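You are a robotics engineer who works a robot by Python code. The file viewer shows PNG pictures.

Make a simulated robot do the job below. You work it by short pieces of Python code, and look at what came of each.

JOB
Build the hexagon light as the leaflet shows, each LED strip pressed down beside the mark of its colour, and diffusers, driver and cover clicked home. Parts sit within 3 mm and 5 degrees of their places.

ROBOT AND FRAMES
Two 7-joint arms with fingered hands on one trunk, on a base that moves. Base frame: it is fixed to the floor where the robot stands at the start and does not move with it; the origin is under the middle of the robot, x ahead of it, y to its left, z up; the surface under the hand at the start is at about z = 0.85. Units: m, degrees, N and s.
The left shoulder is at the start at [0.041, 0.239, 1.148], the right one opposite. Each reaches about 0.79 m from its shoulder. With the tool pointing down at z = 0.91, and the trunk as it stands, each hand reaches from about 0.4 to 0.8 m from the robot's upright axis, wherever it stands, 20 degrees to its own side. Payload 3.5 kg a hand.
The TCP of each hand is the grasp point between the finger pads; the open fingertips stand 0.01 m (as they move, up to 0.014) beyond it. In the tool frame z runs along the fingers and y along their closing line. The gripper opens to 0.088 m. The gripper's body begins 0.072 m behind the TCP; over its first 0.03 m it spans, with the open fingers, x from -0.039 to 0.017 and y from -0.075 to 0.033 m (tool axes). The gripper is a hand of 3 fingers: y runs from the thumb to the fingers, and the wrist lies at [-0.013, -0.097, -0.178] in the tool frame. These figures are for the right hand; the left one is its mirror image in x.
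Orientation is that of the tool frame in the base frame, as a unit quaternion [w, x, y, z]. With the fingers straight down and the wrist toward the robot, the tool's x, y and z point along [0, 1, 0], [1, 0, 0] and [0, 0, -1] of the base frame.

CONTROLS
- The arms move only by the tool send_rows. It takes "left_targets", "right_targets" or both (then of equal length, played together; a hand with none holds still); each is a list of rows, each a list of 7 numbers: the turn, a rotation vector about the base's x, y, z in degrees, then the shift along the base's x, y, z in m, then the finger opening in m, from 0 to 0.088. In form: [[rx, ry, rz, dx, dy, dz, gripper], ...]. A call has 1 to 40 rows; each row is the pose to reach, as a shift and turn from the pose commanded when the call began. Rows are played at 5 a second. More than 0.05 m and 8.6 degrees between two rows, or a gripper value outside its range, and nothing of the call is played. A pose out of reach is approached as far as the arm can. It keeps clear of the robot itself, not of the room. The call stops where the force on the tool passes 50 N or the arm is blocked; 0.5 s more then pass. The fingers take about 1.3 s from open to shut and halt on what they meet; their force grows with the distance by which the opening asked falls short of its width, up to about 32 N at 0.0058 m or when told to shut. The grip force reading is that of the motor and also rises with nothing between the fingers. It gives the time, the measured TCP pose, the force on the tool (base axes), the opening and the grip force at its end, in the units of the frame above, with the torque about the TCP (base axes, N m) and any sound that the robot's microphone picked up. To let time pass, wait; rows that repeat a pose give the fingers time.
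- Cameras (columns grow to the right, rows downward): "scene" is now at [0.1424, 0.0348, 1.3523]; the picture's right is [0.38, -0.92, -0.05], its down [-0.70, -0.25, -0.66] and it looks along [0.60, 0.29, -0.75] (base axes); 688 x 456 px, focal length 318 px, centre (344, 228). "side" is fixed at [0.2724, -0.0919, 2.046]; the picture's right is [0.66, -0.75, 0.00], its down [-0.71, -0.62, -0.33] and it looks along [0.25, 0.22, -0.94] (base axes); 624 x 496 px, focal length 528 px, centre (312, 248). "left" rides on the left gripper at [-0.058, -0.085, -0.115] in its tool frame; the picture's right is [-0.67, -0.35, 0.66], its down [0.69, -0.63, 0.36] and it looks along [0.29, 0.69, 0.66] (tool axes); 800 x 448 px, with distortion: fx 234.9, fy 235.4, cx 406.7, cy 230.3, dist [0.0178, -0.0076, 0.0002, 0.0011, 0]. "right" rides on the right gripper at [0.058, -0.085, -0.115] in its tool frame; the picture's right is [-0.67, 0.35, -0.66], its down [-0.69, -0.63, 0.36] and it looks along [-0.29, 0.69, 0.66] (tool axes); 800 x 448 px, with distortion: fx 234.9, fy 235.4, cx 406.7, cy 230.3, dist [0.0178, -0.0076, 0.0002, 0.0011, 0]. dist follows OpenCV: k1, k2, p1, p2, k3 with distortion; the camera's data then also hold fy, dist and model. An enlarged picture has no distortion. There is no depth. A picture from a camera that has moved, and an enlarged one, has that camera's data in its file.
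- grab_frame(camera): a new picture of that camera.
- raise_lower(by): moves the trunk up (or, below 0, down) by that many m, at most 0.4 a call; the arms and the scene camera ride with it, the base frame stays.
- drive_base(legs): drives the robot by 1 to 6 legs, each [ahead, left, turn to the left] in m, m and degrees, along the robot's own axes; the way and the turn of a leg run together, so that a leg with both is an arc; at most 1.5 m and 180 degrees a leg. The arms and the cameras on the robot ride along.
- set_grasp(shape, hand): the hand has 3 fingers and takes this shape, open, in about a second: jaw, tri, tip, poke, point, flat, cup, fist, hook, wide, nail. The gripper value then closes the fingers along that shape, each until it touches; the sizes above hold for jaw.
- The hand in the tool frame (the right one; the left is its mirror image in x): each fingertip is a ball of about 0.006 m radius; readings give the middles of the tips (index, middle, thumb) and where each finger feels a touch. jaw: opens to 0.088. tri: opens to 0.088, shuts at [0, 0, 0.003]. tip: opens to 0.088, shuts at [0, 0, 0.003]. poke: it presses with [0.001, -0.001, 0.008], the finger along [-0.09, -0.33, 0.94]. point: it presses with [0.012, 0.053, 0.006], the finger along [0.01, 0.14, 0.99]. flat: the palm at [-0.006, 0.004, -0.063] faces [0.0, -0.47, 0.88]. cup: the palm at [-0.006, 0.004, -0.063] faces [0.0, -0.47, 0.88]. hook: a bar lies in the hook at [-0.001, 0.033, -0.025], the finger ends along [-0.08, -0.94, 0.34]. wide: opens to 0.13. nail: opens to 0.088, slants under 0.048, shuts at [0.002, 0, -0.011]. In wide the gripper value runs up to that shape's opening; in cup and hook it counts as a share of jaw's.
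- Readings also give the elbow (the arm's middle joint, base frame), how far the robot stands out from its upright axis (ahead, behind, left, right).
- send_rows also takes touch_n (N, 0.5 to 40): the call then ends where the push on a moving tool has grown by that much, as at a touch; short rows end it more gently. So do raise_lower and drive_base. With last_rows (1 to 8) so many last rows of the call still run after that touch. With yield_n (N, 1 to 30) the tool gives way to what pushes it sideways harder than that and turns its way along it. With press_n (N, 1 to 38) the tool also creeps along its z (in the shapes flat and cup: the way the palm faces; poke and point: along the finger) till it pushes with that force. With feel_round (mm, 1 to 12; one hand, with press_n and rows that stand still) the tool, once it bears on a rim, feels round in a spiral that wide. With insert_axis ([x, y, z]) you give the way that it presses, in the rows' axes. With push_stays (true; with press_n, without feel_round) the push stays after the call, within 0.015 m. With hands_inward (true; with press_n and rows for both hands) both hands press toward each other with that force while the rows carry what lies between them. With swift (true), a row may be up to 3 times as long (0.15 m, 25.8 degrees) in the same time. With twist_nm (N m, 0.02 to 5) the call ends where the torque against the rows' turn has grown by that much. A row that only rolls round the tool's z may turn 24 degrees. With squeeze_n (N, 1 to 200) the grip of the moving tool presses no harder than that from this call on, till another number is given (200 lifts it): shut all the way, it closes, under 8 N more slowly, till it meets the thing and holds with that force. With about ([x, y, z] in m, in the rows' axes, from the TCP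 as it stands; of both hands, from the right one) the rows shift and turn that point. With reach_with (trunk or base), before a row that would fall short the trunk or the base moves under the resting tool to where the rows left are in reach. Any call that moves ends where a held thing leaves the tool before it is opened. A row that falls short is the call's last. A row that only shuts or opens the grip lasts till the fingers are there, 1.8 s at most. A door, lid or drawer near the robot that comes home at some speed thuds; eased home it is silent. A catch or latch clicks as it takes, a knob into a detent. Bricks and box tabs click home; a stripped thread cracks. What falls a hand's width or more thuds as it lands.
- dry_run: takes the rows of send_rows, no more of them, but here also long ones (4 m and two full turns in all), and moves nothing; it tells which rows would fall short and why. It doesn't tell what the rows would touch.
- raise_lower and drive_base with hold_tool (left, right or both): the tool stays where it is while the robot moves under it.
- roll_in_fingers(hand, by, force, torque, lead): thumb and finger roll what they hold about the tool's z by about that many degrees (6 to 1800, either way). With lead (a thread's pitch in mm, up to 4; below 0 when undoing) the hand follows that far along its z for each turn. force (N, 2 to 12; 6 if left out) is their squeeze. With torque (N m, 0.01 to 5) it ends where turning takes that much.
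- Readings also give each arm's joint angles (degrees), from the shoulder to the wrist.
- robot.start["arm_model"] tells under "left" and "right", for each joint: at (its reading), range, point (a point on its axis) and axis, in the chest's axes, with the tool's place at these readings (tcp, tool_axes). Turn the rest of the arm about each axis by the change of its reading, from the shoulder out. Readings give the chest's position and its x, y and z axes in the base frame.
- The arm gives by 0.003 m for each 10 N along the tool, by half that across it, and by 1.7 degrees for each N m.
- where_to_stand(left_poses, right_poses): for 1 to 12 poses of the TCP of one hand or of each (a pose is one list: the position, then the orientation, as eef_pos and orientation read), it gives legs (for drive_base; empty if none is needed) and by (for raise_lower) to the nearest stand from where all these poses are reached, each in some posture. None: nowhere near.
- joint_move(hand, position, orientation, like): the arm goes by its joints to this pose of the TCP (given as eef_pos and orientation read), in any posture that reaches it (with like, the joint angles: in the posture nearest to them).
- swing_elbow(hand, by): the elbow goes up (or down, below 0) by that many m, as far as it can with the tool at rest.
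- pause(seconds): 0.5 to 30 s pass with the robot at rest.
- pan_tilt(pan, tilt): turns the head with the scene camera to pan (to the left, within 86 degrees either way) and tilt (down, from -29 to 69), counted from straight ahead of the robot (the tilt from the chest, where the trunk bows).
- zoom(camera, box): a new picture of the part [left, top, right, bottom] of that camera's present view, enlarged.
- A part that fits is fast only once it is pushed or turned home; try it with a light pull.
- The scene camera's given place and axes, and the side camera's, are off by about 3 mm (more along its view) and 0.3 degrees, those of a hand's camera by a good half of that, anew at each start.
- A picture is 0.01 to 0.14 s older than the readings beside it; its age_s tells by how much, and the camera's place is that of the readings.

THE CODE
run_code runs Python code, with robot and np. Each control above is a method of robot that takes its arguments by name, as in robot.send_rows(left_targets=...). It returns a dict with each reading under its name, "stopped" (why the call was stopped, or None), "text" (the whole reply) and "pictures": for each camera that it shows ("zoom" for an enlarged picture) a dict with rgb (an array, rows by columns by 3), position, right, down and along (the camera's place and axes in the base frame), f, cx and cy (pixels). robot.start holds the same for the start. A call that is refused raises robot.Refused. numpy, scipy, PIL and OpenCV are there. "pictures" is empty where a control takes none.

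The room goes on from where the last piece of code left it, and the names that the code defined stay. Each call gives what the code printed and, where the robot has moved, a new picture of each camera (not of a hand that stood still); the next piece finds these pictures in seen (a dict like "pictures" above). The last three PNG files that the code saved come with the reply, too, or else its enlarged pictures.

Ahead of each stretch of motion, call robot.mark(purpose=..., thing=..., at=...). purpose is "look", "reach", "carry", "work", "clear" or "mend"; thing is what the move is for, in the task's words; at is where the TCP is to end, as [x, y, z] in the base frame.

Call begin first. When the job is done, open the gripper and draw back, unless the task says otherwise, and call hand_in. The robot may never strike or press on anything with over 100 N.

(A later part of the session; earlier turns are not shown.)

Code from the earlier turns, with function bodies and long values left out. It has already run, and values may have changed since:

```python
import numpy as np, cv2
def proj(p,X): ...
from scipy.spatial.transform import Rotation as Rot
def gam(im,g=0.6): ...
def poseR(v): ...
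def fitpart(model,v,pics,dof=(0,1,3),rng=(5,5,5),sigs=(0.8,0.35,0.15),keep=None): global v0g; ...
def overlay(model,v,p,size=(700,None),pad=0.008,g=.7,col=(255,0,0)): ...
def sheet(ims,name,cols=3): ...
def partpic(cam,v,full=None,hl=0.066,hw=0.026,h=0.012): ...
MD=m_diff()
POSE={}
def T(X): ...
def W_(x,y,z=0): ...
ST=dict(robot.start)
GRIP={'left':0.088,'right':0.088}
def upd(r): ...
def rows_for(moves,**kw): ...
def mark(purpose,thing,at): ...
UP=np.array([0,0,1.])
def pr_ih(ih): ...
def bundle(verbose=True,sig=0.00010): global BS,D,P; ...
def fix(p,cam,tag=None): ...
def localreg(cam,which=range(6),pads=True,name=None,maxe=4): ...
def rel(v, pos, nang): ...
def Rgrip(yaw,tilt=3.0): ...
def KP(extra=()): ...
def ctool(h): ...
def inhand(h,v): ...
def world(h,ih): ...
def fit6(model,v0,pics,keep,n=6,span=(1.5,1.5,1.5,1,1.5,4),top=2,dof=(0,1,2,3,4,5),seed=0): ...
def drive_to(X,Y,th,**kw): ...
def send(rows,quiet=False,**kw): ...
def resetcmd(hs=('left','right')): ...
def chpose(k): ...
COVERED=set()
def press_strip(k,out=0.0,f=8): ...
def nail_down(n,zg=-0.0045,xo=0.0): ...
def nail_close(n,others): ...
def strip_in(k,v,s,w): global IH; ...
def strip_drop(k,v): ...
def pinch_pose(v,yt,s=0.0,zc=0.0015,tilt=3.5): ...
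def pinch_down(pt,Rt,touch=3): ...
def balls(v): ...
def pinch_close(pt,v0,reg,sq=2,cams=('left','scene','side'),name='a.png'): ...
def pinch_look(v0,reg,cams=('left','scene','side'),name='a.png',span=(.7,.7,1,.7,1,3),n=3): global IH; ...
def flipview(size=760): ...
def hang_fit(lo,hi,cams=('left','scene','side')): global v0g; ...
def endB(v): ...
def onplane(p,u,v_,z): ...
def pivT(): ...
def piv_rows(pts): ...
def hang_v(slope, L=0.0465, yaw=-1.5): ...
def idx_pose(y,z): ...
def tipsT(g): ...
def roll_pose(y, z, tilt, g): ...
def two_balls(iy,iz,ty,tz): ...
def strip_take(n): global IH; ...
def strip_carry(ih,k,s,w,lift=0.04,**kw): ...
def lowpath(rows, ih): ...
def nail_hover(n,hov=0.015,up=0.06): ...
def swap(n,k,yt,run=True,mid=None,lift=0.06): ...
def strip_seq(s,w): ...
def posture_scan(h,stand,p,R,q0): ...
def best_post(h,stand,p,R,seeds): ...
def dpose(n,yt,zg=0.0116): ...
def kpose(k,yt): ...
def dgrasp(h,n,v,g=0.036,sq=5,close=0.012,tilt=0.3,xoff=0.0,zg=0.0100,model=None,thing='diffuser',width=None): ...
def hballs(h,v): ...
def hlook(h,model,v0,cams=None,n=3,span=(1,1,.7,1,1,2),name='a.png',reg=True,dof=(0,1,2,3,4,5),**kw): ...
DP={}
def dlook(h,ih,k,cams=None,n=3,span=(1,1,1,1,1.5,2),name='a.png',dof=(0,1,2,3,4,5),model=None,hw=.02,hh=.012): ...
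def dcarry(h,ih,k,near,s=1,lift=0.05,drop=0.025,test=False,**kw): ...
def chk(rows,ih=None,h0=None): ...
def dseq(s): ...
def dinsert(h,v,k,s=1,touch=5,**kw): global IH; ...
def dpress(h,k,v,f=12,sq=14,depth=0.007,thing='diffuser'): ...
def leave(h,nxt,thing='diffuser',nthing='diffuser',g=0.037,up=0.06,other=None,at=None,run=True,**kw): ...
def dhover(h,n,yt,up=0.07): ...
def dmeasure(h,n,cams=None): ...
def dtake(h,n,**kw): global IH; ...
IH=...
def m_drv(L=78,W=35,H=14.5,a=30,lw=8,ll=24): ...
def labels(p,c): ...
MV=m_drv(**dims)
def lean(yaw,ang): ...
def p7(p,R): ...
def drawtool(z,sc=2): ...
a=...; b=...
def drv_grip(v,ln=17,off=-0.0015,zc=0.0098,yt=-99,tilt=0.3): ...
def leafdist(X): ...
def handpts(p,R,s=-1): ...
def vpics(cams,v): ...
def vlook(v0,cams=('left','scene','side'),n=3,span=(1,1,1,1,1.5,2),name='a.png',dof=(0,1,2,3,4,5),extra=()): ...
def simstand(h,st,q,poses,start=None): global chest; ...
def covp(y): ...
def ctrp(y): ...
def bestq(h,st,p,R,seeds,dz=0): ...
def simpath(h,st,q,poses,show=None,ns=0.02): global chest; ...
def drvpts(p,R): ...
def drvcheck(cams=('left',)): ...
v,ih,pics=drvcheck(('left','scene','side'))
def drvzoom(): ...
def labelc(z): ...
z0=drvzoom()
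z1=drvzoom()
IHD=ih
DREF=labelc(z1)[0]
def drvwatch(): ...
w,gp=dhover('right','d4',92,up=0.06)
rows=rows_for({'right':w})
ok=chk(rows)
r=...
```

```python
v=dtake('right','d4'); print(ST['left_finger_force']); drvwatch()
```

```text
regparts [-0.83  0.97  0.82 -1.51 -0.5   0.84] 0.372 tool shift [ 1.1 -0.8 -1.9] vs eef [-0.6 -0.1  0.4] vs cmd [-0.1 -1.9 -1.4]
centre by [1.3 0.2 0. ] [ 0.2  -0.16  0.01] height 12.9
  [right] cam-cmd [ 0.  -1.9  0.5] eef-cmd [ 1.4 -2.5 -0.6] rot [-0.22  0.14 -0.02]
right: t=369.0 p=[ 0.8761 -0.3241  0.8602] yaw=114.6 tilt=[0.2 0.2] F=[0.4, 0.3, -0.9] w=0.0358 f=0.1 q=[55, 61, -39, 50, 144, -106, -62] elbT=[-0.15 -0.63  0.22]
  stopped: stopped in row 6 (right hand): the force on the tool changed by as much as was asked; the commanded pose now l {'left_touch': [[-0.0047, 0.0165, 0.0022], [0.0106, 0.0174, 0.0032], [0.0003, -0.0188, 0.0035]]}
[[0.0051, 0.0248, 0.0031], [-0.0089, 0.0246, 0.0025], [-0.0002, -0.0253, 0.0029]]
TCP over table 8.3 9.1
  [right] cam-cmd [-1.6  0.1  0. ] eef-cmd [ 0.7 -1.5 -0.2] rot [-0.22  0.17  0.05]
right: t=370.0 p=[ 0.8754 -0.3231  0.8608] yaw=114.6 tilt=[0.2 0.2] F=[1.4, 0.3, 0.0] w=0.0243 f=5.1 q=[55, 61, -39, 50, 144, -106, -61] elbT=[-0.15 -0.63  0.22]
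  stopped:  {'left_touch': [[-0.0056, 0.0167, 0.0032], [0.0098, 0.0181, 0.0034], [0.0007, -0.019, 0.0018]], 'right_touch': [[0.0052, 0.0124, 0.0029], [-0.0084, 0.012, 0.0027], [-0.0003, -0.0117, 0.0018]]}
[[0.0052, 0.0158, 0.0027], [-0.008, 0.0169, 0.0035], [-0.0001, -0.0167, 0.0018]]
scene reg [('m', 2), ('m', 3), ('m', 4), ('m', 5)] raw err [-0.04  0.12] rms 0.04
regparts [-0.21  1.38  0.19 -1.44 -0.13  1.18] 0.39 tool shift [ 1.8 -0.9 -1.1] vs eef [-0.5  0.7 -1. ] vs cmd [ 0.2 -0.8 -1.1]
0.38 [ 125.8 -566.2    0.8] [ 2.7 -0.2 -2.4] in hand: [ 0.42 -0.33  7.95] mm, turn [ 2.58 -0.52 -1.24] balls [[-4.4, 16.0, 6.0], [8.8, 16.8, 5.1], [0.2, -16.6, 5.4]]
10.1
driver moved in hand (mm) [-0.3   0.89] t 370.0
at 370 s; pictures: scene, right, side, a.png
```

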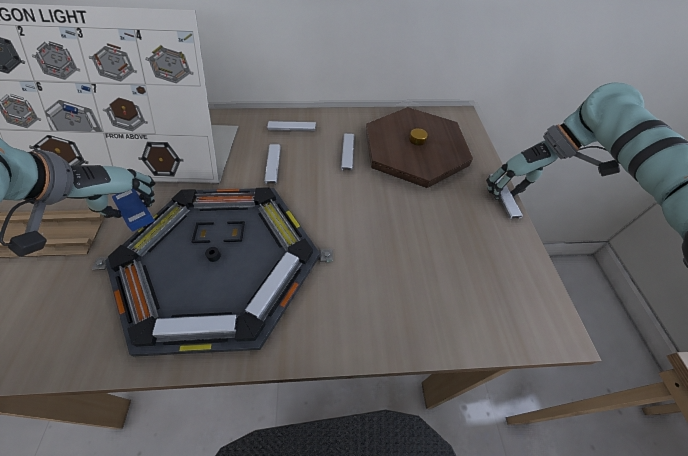

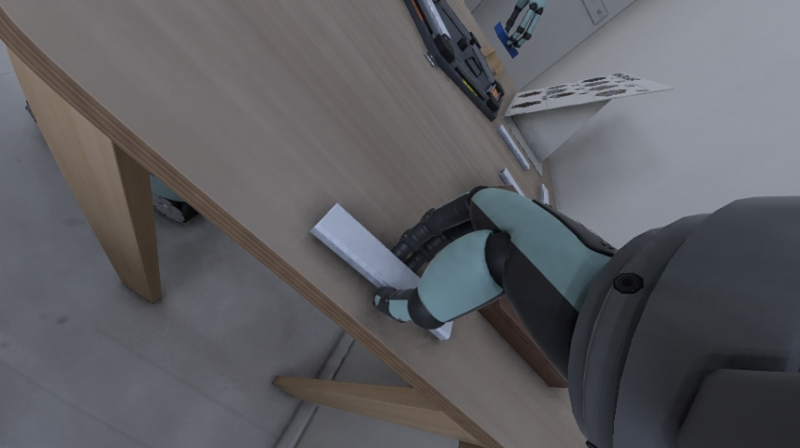

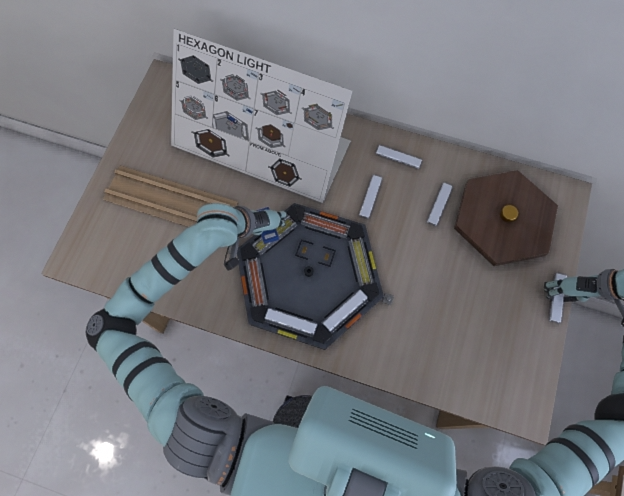

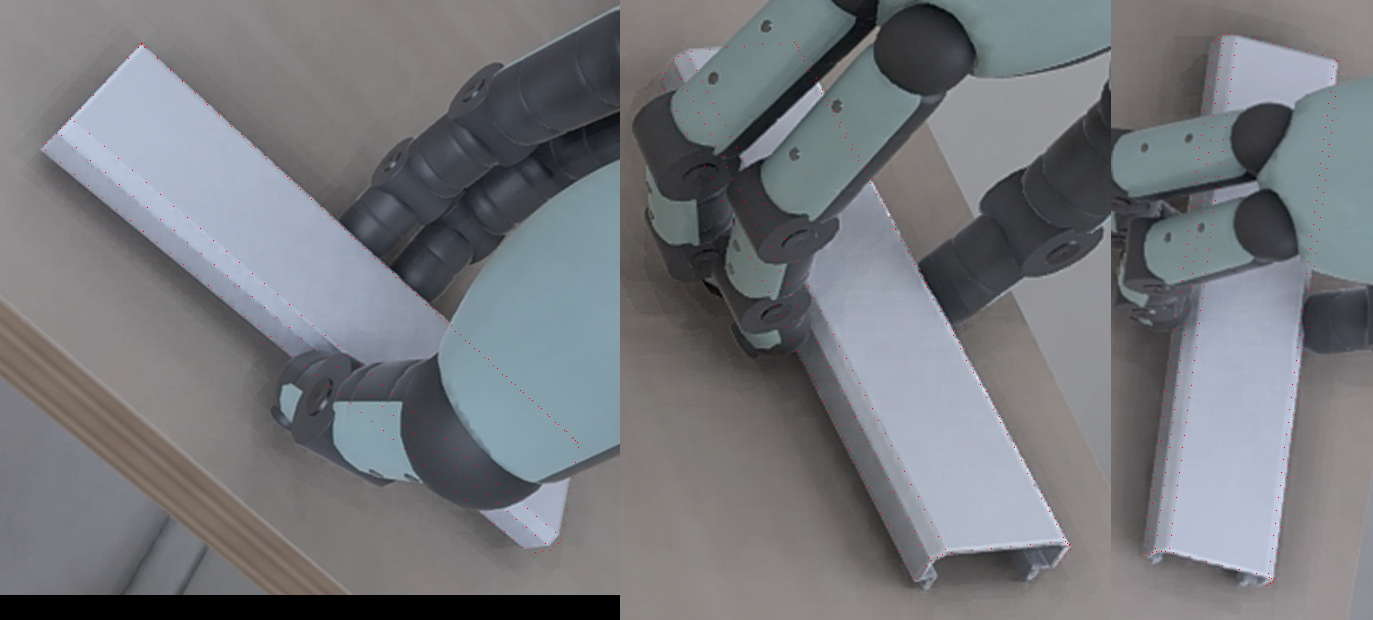

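```python
z2=drvzoom(); print(labelc(z2),labelc(z1))
a=z1['rgb'].astype(float); b=z2['rgb'].astype(float); b*=a[200:300,300:350].mean()/b[200:300,300:350].mean()
sheet([gam(z2['rgb'],.7),gam(np.stack([a[...,2],b[...,2],b[...,2]],-1).clip(0,255).astype(np.uint8),.7)],'a.png')
```

```text
Traceback (most recent call last):
  File "code221", line 1, in <module>
    z2=drvzoom(); print(labelc(z2),labelc(z1))
                                   ~~~~~~^^^^
  File "code217", line 4, in labelc
    H,W=g.shape[:2]; q=[x for x in q if 0<x[0]<W and 0<x[1]<H]; q=min(q,key=lambda x:x[1])
                                                                  ~~~^^^^^^^^^^^^^^^^^^^^^
ValueError: min() iterable argument is empty
at 370 s; pictures: 4171_zoom.png
```

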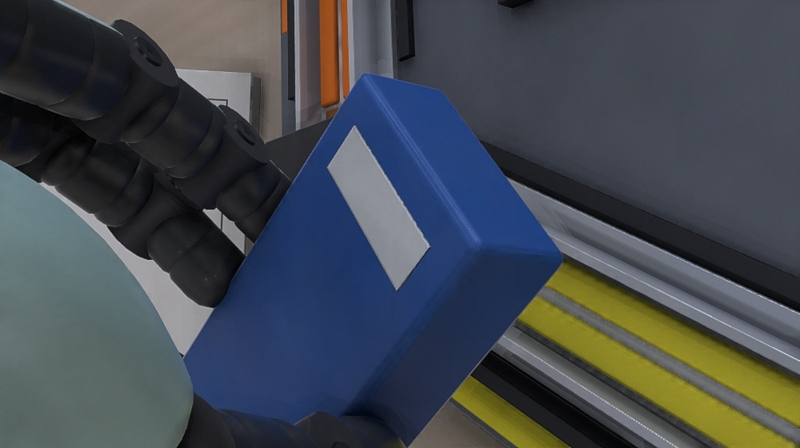

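```python
def labelq(z):
    g=z['rgb'].astype(float); w=g[...,0]/np.maximum(g[...,2],1); m=(w>0.7)&(g[...,0]>60); n,lab,st,cen=cv2.connectedComponentsWithStats(cv2.morphologyEx(m.astype(np.uint8),cv2.MORPH_OPEN,np.ones((5,5))))
    i=min(range(1,n),key=lambda i:np.linalg.norm(cen[i]-[380,205])); return cen[i].round(2),int(st[i,4])
def drvwatch():
    c,a=labelq(drvzoom()); print('driver label',((c-DREF)/7.04).round(2),a,'t',ST['time_s'])
drvwatch()
localreg('scene',pads=False); localreg('left',pads=False)
v0=world('left',IHD); pics=vpics(('left','scene','side'),v0)+[partpic('right',v0,hl=.046,hw=.026,h=.017)]
vv,sc=fit6(MV,v0,pics[:3],KP(),n=4,span=(1,1,1,1,2,2)); ih=inhand('left',vv); print(sc,pr_ih(ih),hballs('left',vv))
sheet([overlay(MV,vv,p,(500,),pad=.02) for p in pics],'a.png',4)
r=upd(robot.pause(seconds=1.0)); print(r.get('left_touch'),ST['left_fingertips'],ST['left_width']); drvwatch()
```

```text
driver label [-0.3   0.89] 6947 t 370.0
scene reg [('m', 2), ('m', 3), ('m', 4), ('m', 5)] raw err [-0.04  0.12] rms 0.04
left reg [('m', 1)] raw err [-1.25  0.15] rms 0.23
0.3475224387929625 in hand: [ 0.96  0.87 17.83] mm, turn [  0.65 -18.06   0.99] [[-10.2, -20.2, 12.4], [4.5, -20.8, 17.5], [-5.6, 22.7, 14.9]]
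[[-0.0051, 0.0166, 0.0028], [0.0102, 0.0168, 0.0032], [0.0012, -0.019, 0.0025]] [[-0.0053, 0.0211, 0.003], [0.0103, 0.022, 0.0028], [0.0012, -0.0228, 0.0021]] 0.0308
driver label [-0.23  0.52] 6958 t 371.0
at 371 s; pictures: scene, side, a.png
```

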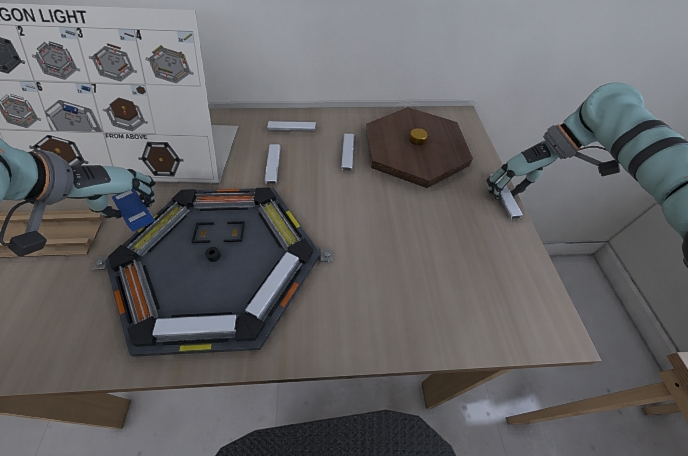

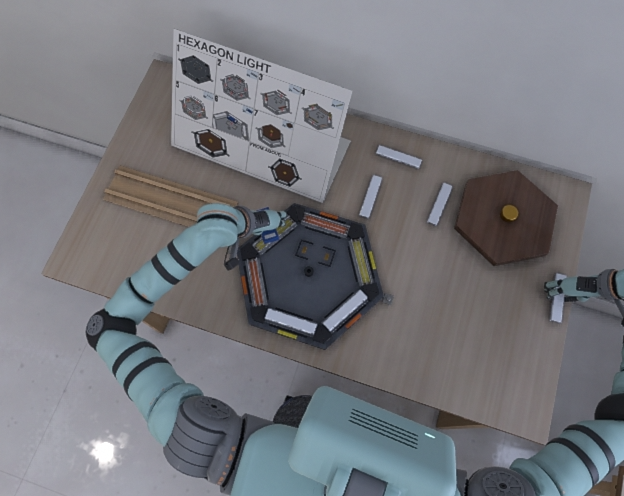

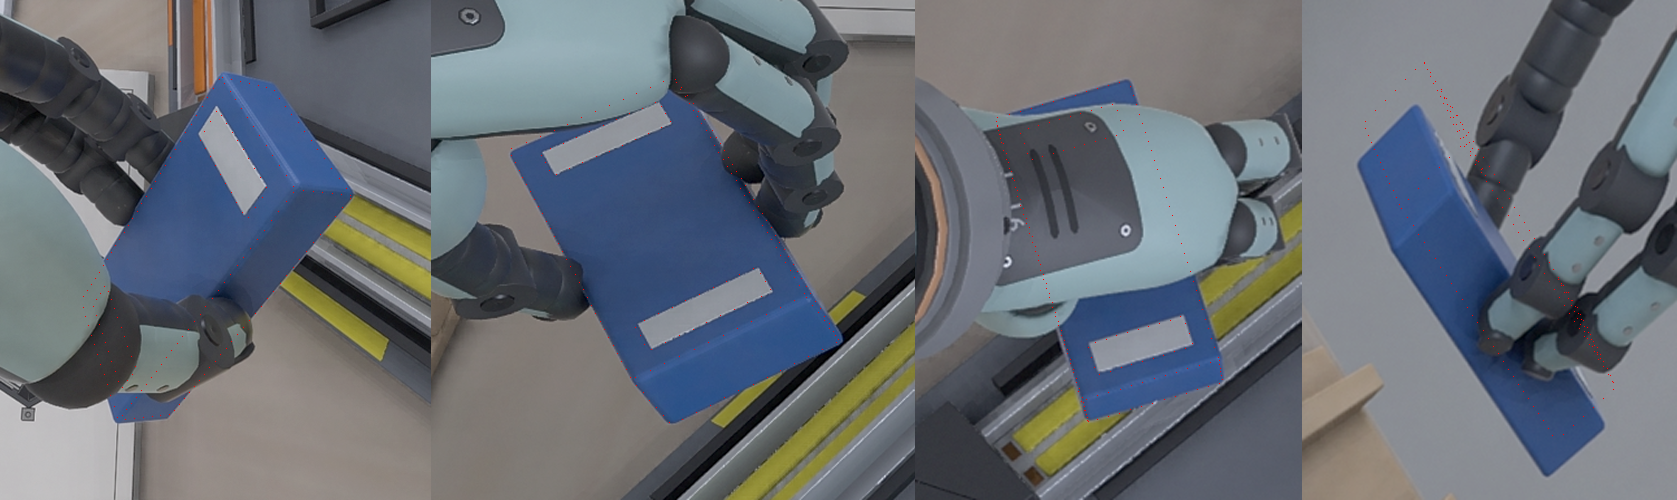

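```python
def lowp(h,rows,ih):
    p0,R0=ctool(h); out=[]
    for r_ in rows:
        R=Rot.from_rotvec(np.radians(r_[:3])).as_matrix()@R0; pc=p0+r_[3:6]+R@ih[0]; Rv=R@ih[1]
        out.append((int(T(pc)[0]*1000),int(T(pc)[1]*1000),round(min(T(pc+Rv@[a,b,0])[2] for a in(-.0575,.0575) for b in(-.012,.012))*1000)))
    return out
rows=dcarry('right',IH,5,120,s=1,test=True); ok=chk(rows); print(lowp('right',rows['right'],IH))
if ok: v,IH,pics=dcarry('right',IH,5,120,s=1); drvwatch()
```

```text
17 every row is in reach

right margin 19 elbow clear 0.198 [ 74.  20. -51.  64. 123. -92. -40.] [-0.07 -0.42  0.2 ]
[(125, -565, 8), (124, -552, 27), (119, -520, 43), (114, -482, 52), (109, -444, 56), (104, -406, 59), (99, -367, 59), (94, -329, 59), (88, -290, 58), (83, -252, 57), (78, -213, 55), (73, -175, 51), (69, -143, 47), (66, -122, 42), (64, -110, 36), (64, -107, 31), (64, -107, 30)]
  [right] cam-cmd [-0.2  0.9  1.5] eef-cmd [ 1.3 -2.  -1.7] rot [ 0.01 -0.21  0.21]
right: t=375.5 p=[0.6411 0.075  0.892 ] yaw=142.2 tilt=[4.  0.1] F=[-0.9, -0.3, 0.4] w=0.0241 f=5.0 q=[74, 21, -52, 65, 124, -90, -41] elbT=[-0.06 -0.42  0.2 ]
  stopped:  {'left_touch': [[-0.0045, 0.0166, 0.0028], [0.0102, 0.0171, 0.0026], [0.0007, -0.0186, 0.0019]], 'right_touch': [[0.0053, 0.0114, 0.0028], [-0.0084, 0.0124, 0.002], [0.0001, -0.0122, 0.0016]]}
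scene reg [('m', 2), ('m', 3), ('m', 4), ('m', 5)] raw err [-0.02  0.12] rms 0.05
right reg [('m', 0), ('m', 4), ('m', 5)] raw err [-1.71  0.92] rms 0.03
score 0.39 rel [-2.4  -0.14 22.92 -1.02 -4.43 -3.8 ] in hand: [0.5  0.09 8.53] mm, turn [-1.15 -1.29 -0.1 ] balls [[-4.5, 15.8, 5.6], [9.2, 16.0, 6.4], [0.7, -16.7, 7.1]]
driver label [-0.21  0.45] 6963 t 375.5
at 376 s; pictures: scene, right, side, a.png
```

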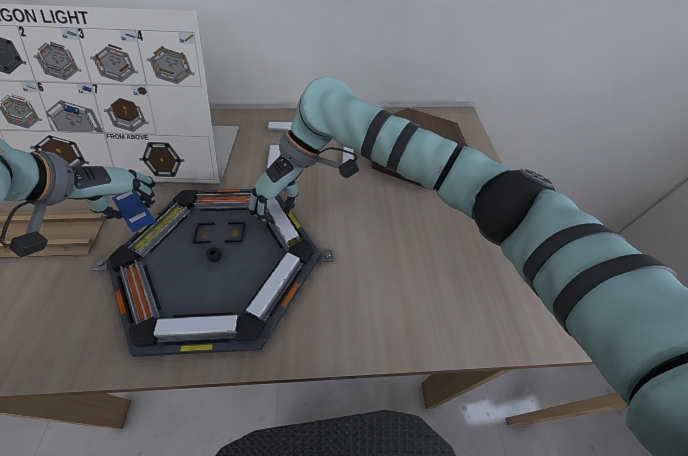

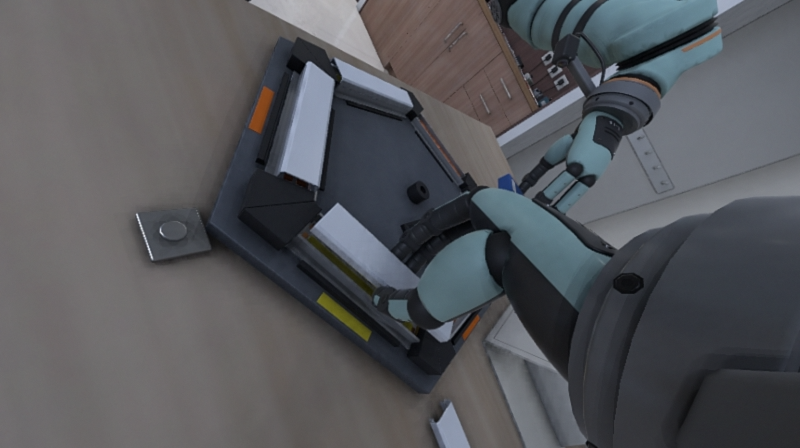

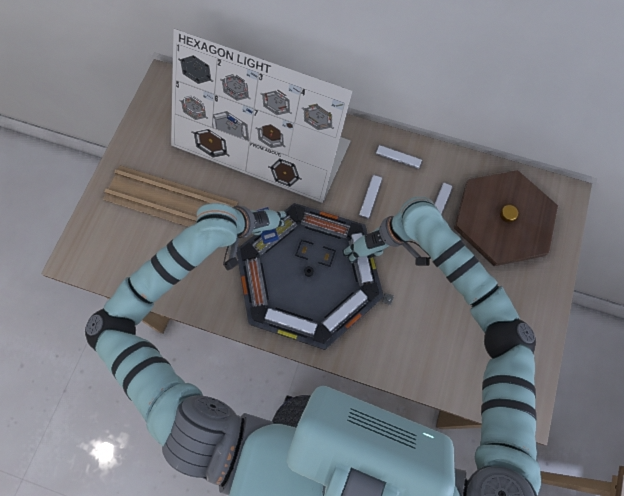

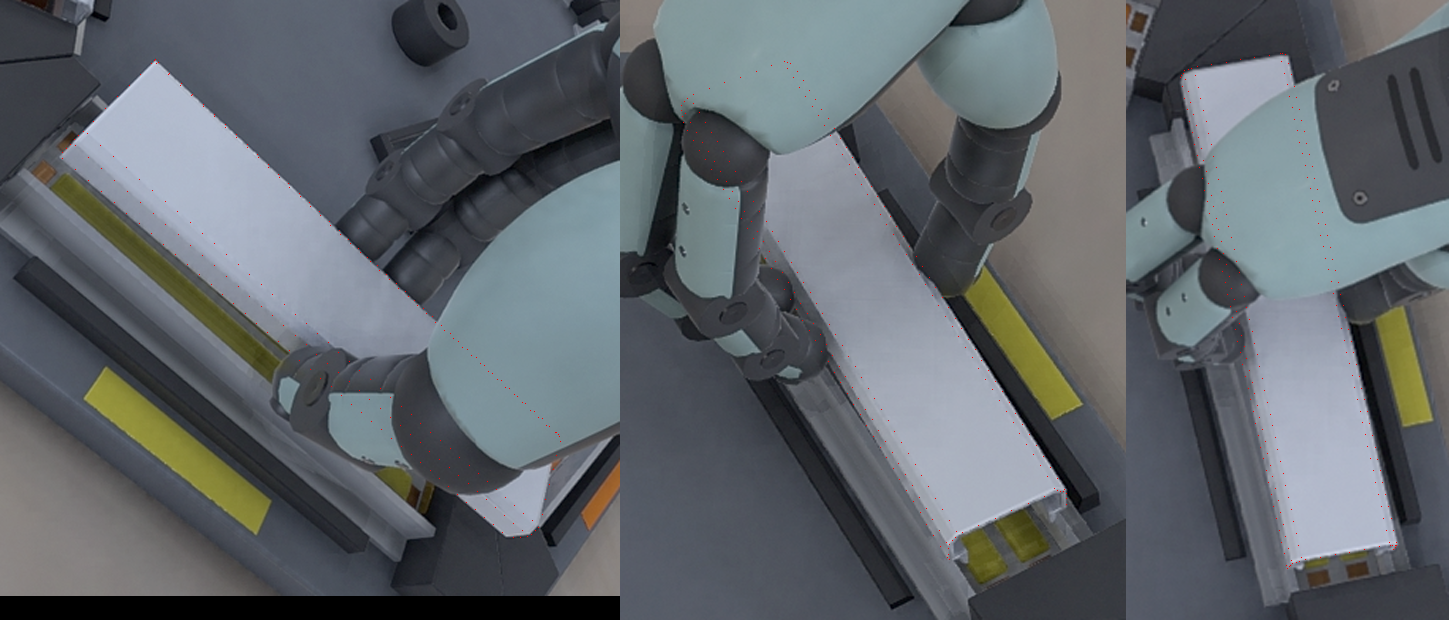

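```python
v[5]*=0.5
v=dinsert('right',v,5,s=1); drvwatch()
```

```text
[right] cam-cmd [-0.7 -1.6  2.1] eef-cmd [ 1.2 -2.1  1.6] rot [ 0.05 -0.36  0.1 ]
right: t=378.0 p=[0.6398 0.0736 0.8793] yaw=143.0 tilt=[-0.5  1.2] F=[-0.3, -0.2, 3.4] w=0.0241 f=5.2 q=[76, 18, -54, 59, 126, -94, -40] elbT=[-0.07 -0.4   0.21]
  stopped:  {'left_touch': [[-0.0048, 0.0176, 0.0036], [0.0099, 0.0182, 0.0028], [0.0016, -0.019, 0.0027]], 'right_touch': [[0.0051, 0.0122, 0.0028], [-0.0091, 0.0128, 0.0019], [-0.0001, -0.0111, 0.0018]]}
HEARD None
scene reg [('m', 2), ('m', 3), ('m', 4)] raw err [-0.15  0.1 ] rms 0.04
right reg [('m', 0), ('m', 4), ('m', 5)] raw err [0.73 0.58] rms 0.03
score 0.387 rel [ 0.56 -0.78  8.45 -0.14  0.04 -2.16] in hand: [0.54 0.07 8.01] mm, turn [-1.37 -1.11 -0.04] balls [[-4.6, 15.9, 5.0], [9.2, 16.1, 5.9], [0.8, -16.6, 6.6]]
driver label [-0.12  0.99] 7018 t 378.0
at 378 s; pictures: scene, right, side, a.png
```

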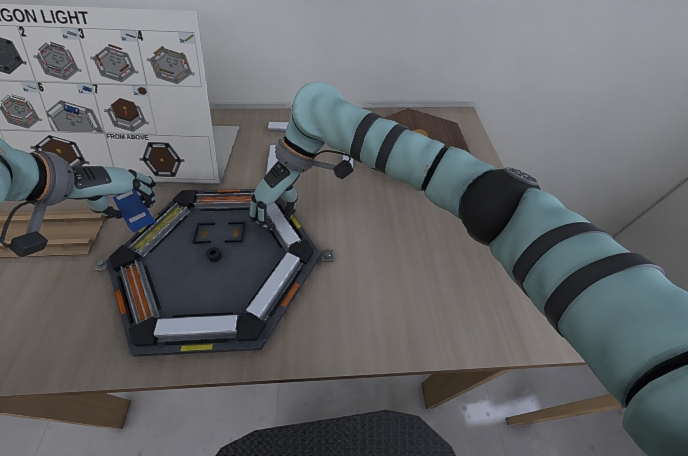

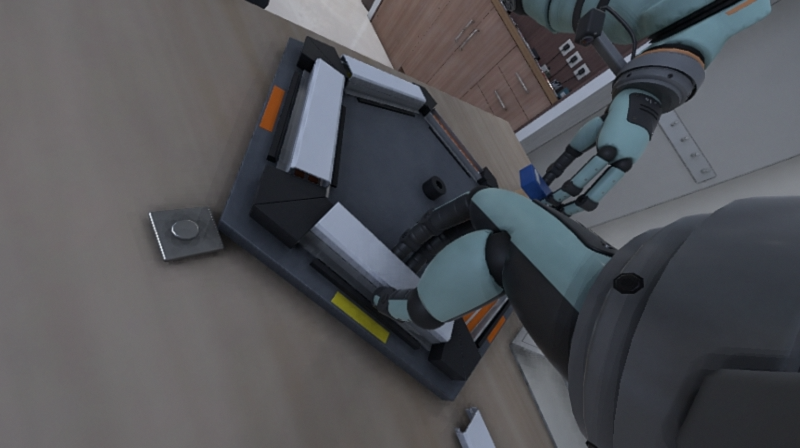

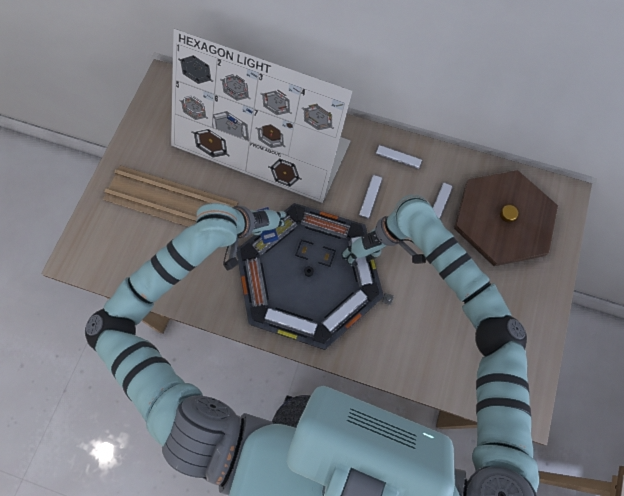

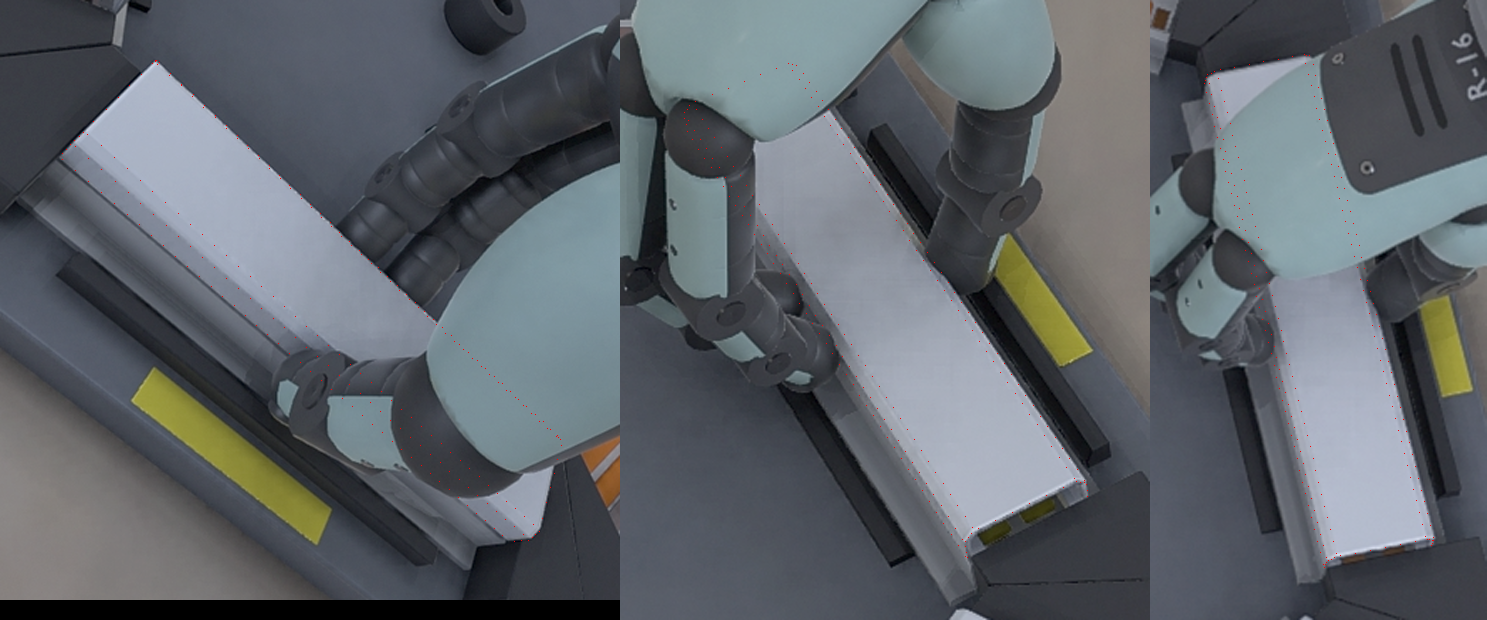

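```python
r=dpress('right',5,v,f=8,depth=0.0056); v,IH,pics=dlook('right',IH,5); drvwatch()
```

```text
[right] cam-cmd [ 0.5 -0.4  1.1] eef-cmd [ 2.  -0.2 -0.2] rot [-0.   -0.26  0.08]
right: t=379.5 p=[0.6407 0.0755 0.8771] yaw=143.0 tilt=[-0.5  1.2] F=[0.0, -1.4, 2.9] w=0.0221 f=13.4 q=[76, 18, -54, 59, 126, -94, -40] elbT=[-0.07 -0.4   0.2 ]
  stopped: stopped in row 4 (right hand): the force on the tool changed by as much as was asked; the commanded pose now l {'left_touch': [[-0.0041, 0.017, 0.0031], [0.0092, 0.0181, 0.0028], [0.0, -0.0184, 0.003]], 'right_touch': [[0.0045, 0.0116, 0.003], [-0.0093, 0.0123, 0.0018], [0.0012, -0.0112, 0.0028]], 'heard': 'snap'}
HEARD snap
scene reg [('m', 2), ('m', 3), ('m', 4)] raw err [-0.01  0.11] rms 0.04
right reg [('m', 0), ('m', 4), ('m', 5)] raw err [-0.33 -0.52] rms 0.03
score 0.362 rel [ 0.43  0.05  8.16 -0.85 -0.53 -0.48] in hand: [ 0.55 -0.48  6.93] mm, turn [ 0.32 -1.69  0.66] balls [[-5.0, 15.1, 4.7], [9.0, 16.6, 5.2], [0.9, -15.4, 4.3]]
driver label [-0.05  0.54] 7030 t 379.5
at 380 s; pictures: scene, side, a.png
```

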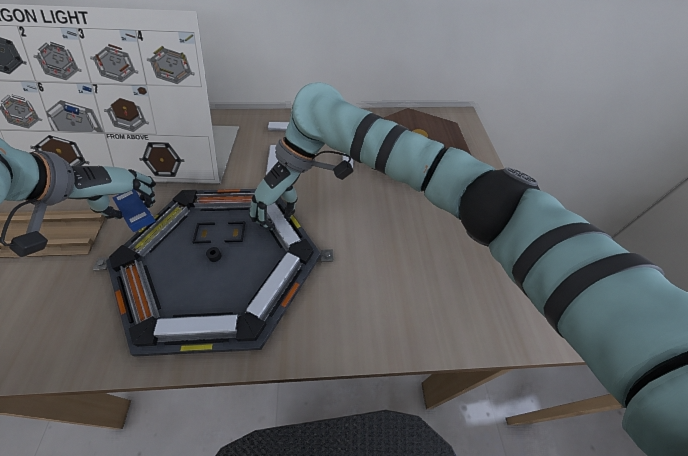

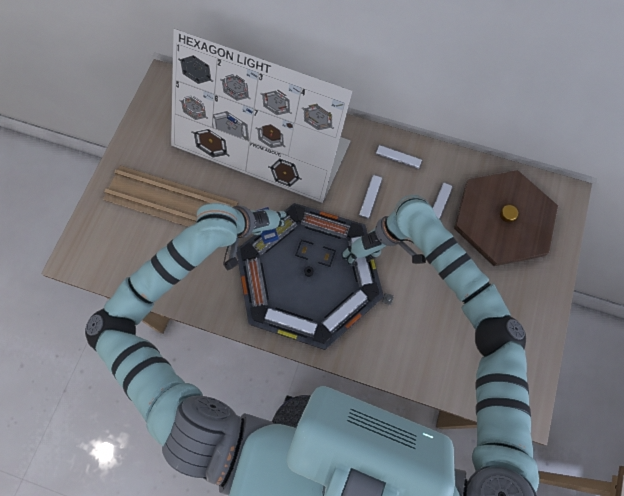

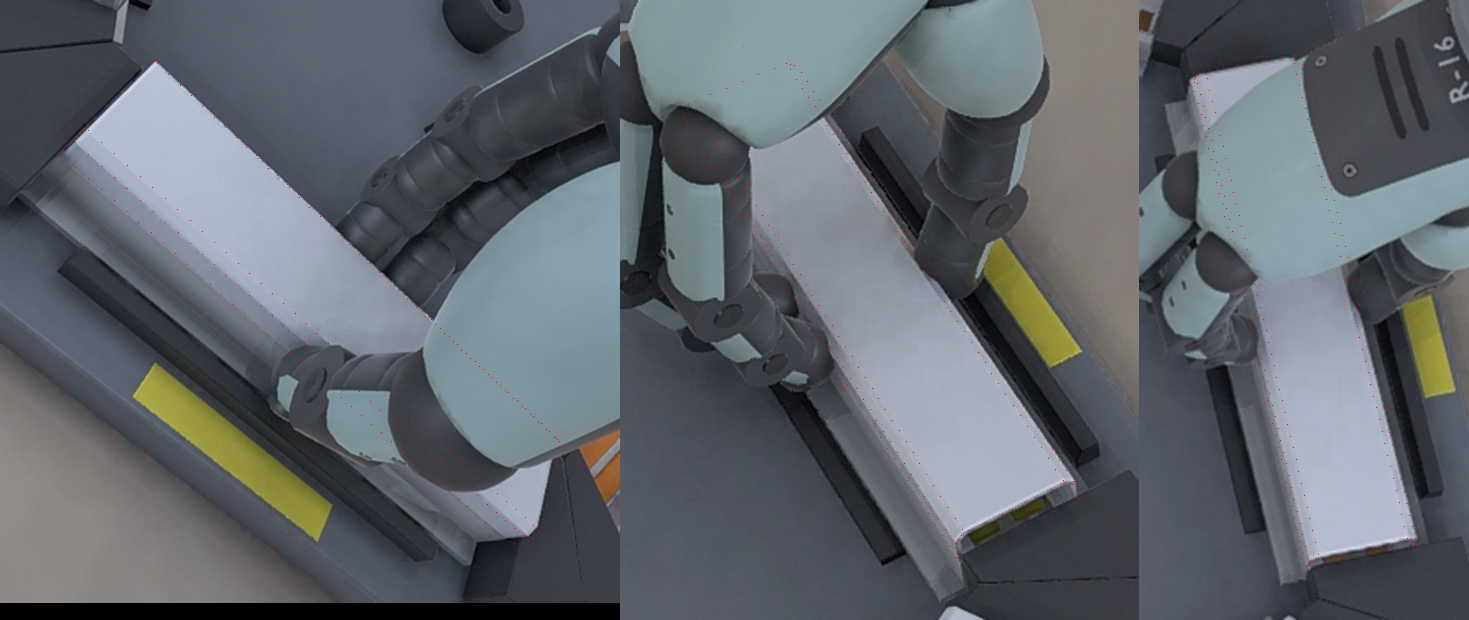

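```python
DP[5]=v.copy(); COVERED.add(5)
r=leave('right',[(W_(0.09,-0.27,0.10),Rgrip(P[3]+80,0),0.042)],up=0.07,at=POSE['d1'][:3]+UP*0.01)
if r and not r['stopped']:
    r=drive_to(-0.443,-0.195,32); resetcmd(); drvwatch(); localreg('scene',pads=True)
    pos,na=chpose(5); v0=np.r_[pos+UP*0.0075,na-90,0,0]; pp=[partpic(c,v0,hw=.02) for c in ('scene','side')]
    w,gp=dhover('right','d1',89,up=0.07); rows=rows_for({'right':w}); chk(rows)
```

```text
11 every row is in reach

right margin 36 elbow clear 0.208 [ 67.  53. -48.  95. 115. -78.  -5.] [-0.1  -0.58  0.24]
released 0.037 [1.0, -0.1, -0.3] None
  [right] cam-cmd [-0.7 -0.2  0.3] eef-cmd [ 1.6 -2.3 -0.8] rot [-0.25  0.05  0.  ]
right: t=384.5 p=[ 0.7272 -0.0641  0.9519] yaw=102.6 tilt=[-0.   0.3] F=[0.1, 0.5, -0.1] w=0.041 f=0.1 q=[67, 53, -48, 95, 115, -78, -5] elbT=[-0.1  -0.59  0.24]
  stopped:  {'left_touch': [[-0.0052, 0.0171, 0.0032], [0.0096, 0.0179, 0.0032], [0.0007, -0.0192, 0.0029]]}
leg [0.0009945547811538009, 0.0036504414095031926, 27.7076797592888]
None [0.2073, -0.1977, 54.6] [-0.4408 -0.1921] 31.792320240711202 left [-0.1436  0.3115  0.0851] right [ 0.0657 -0.0153  0.101 ]
driver label [-0.15  0.66] 7008 t 386.4
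scene reg [('m', 2), ('m', 3), ('m', 4), ('m', 5), ('p', 0)] raw err [ 0.82 -0.51] rms 0.04
10 every row is in reach

right margin 47 elbow clear 0.21 [ 63.  48. -42.  58. 115. -75. -27.] [ 0.03 -0.37  0.21]
at 386 s; pictures: scene, right, left, side, 4321_zoom.png, 4323_zoom.png, 4325_zoom.png
```

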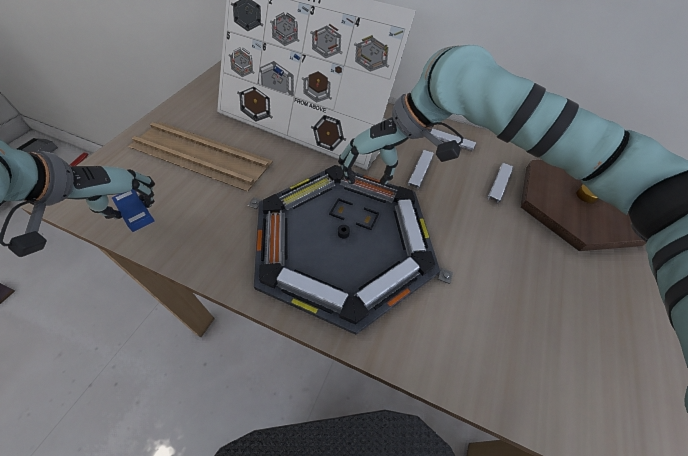

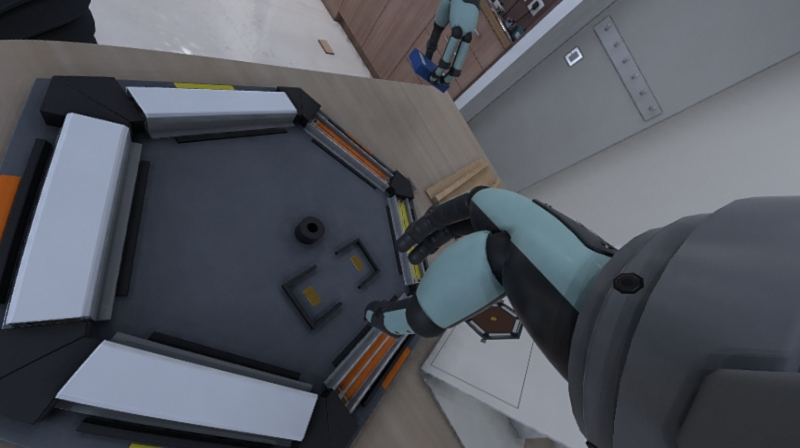

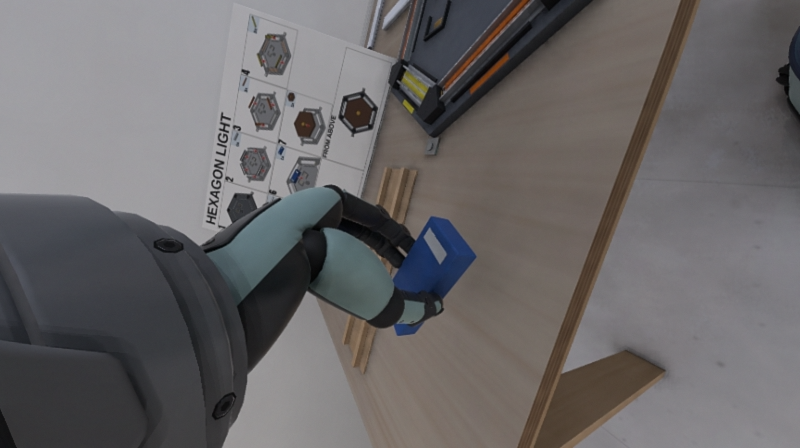

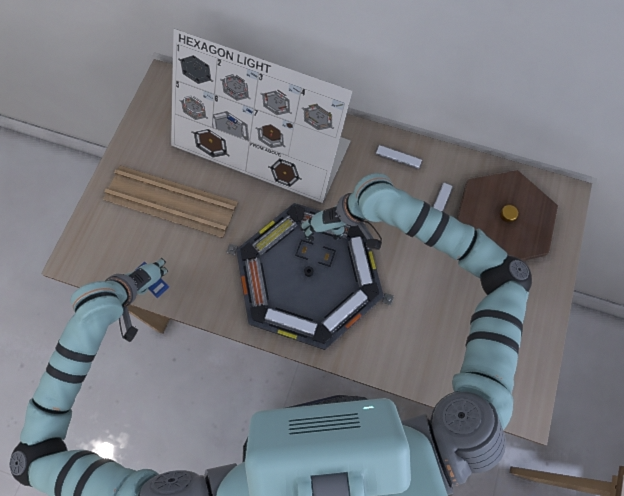

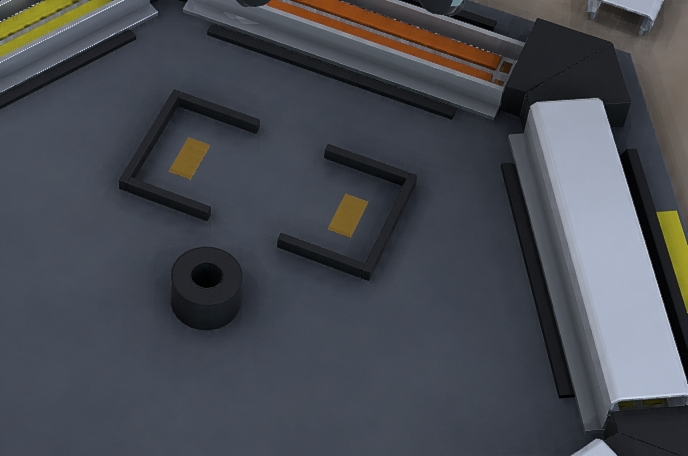

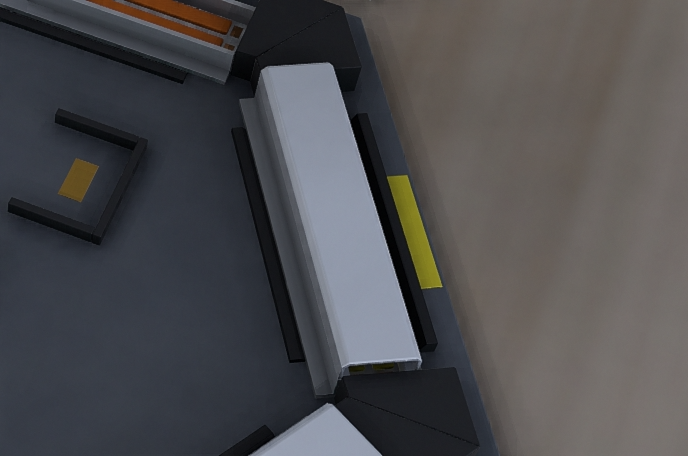

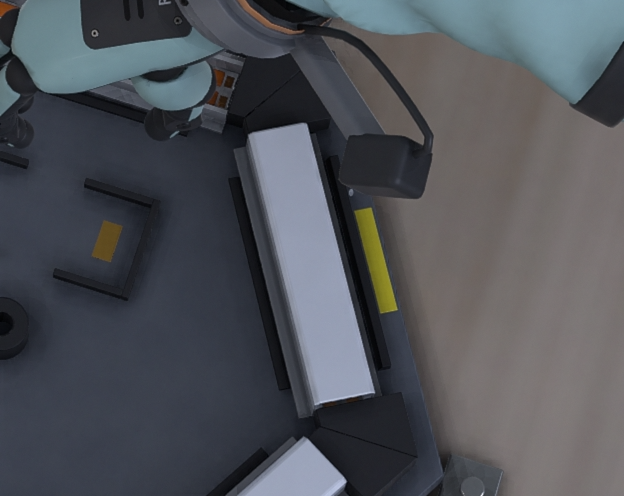

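```python
vv,sc=fit6(MD,v0,pp,KP(),n=3,span=(.5,.5,.7,.3,.3,1),dof=(0,1,2,3)); print(round(sc,3),rel(vv,pos,na)); DP[5]=vv
mark('reach','diffuser',gp); r=send(rows); v=dmeasure('right','d1')
```

```text
0.348 [ 0.49 -0.82  8.03 -0.18  0.    0.  ]
  [right] cam-cmd [-0.3  2.6 -0.4] eef-cmd [ 1.2  0.7 -0.4] rot [-0.14  0.17  0.03]
right: t=389.1 p=[0.7881 0.1659 0.8738] yaw=112.0 tilt=[0.1 0. ] F=[-0.8, -0.6, 0.3] w=0.041 f=0.1 q=[63, 49, -43, 59, 115, -75, -27] elbT=[ 0.03 -0.37  0.21]
  stopped:  {'left_touch': [[-0.0046, 0.0169, 0.0034], [0.0103, 0.0167, 0.0025], [-0.0003, -0.0186, 0.0031]]}
scene reg [('m', 2), ('m', 3), ('m', 4), ('m', 5)] raw err [ 0.83 -0.57] rms 0.04
right reg [('m', 0)] raw err [-0.53  0.03] rms 0.05
fixed cams 0.405 [236.5 -82.8   0. ] -0.7 vs stored [0.7 0.1] | hand 0.379 [-0.6  0.3] -0.06
at 389 s; pictures: scene, right, side, a.png
```

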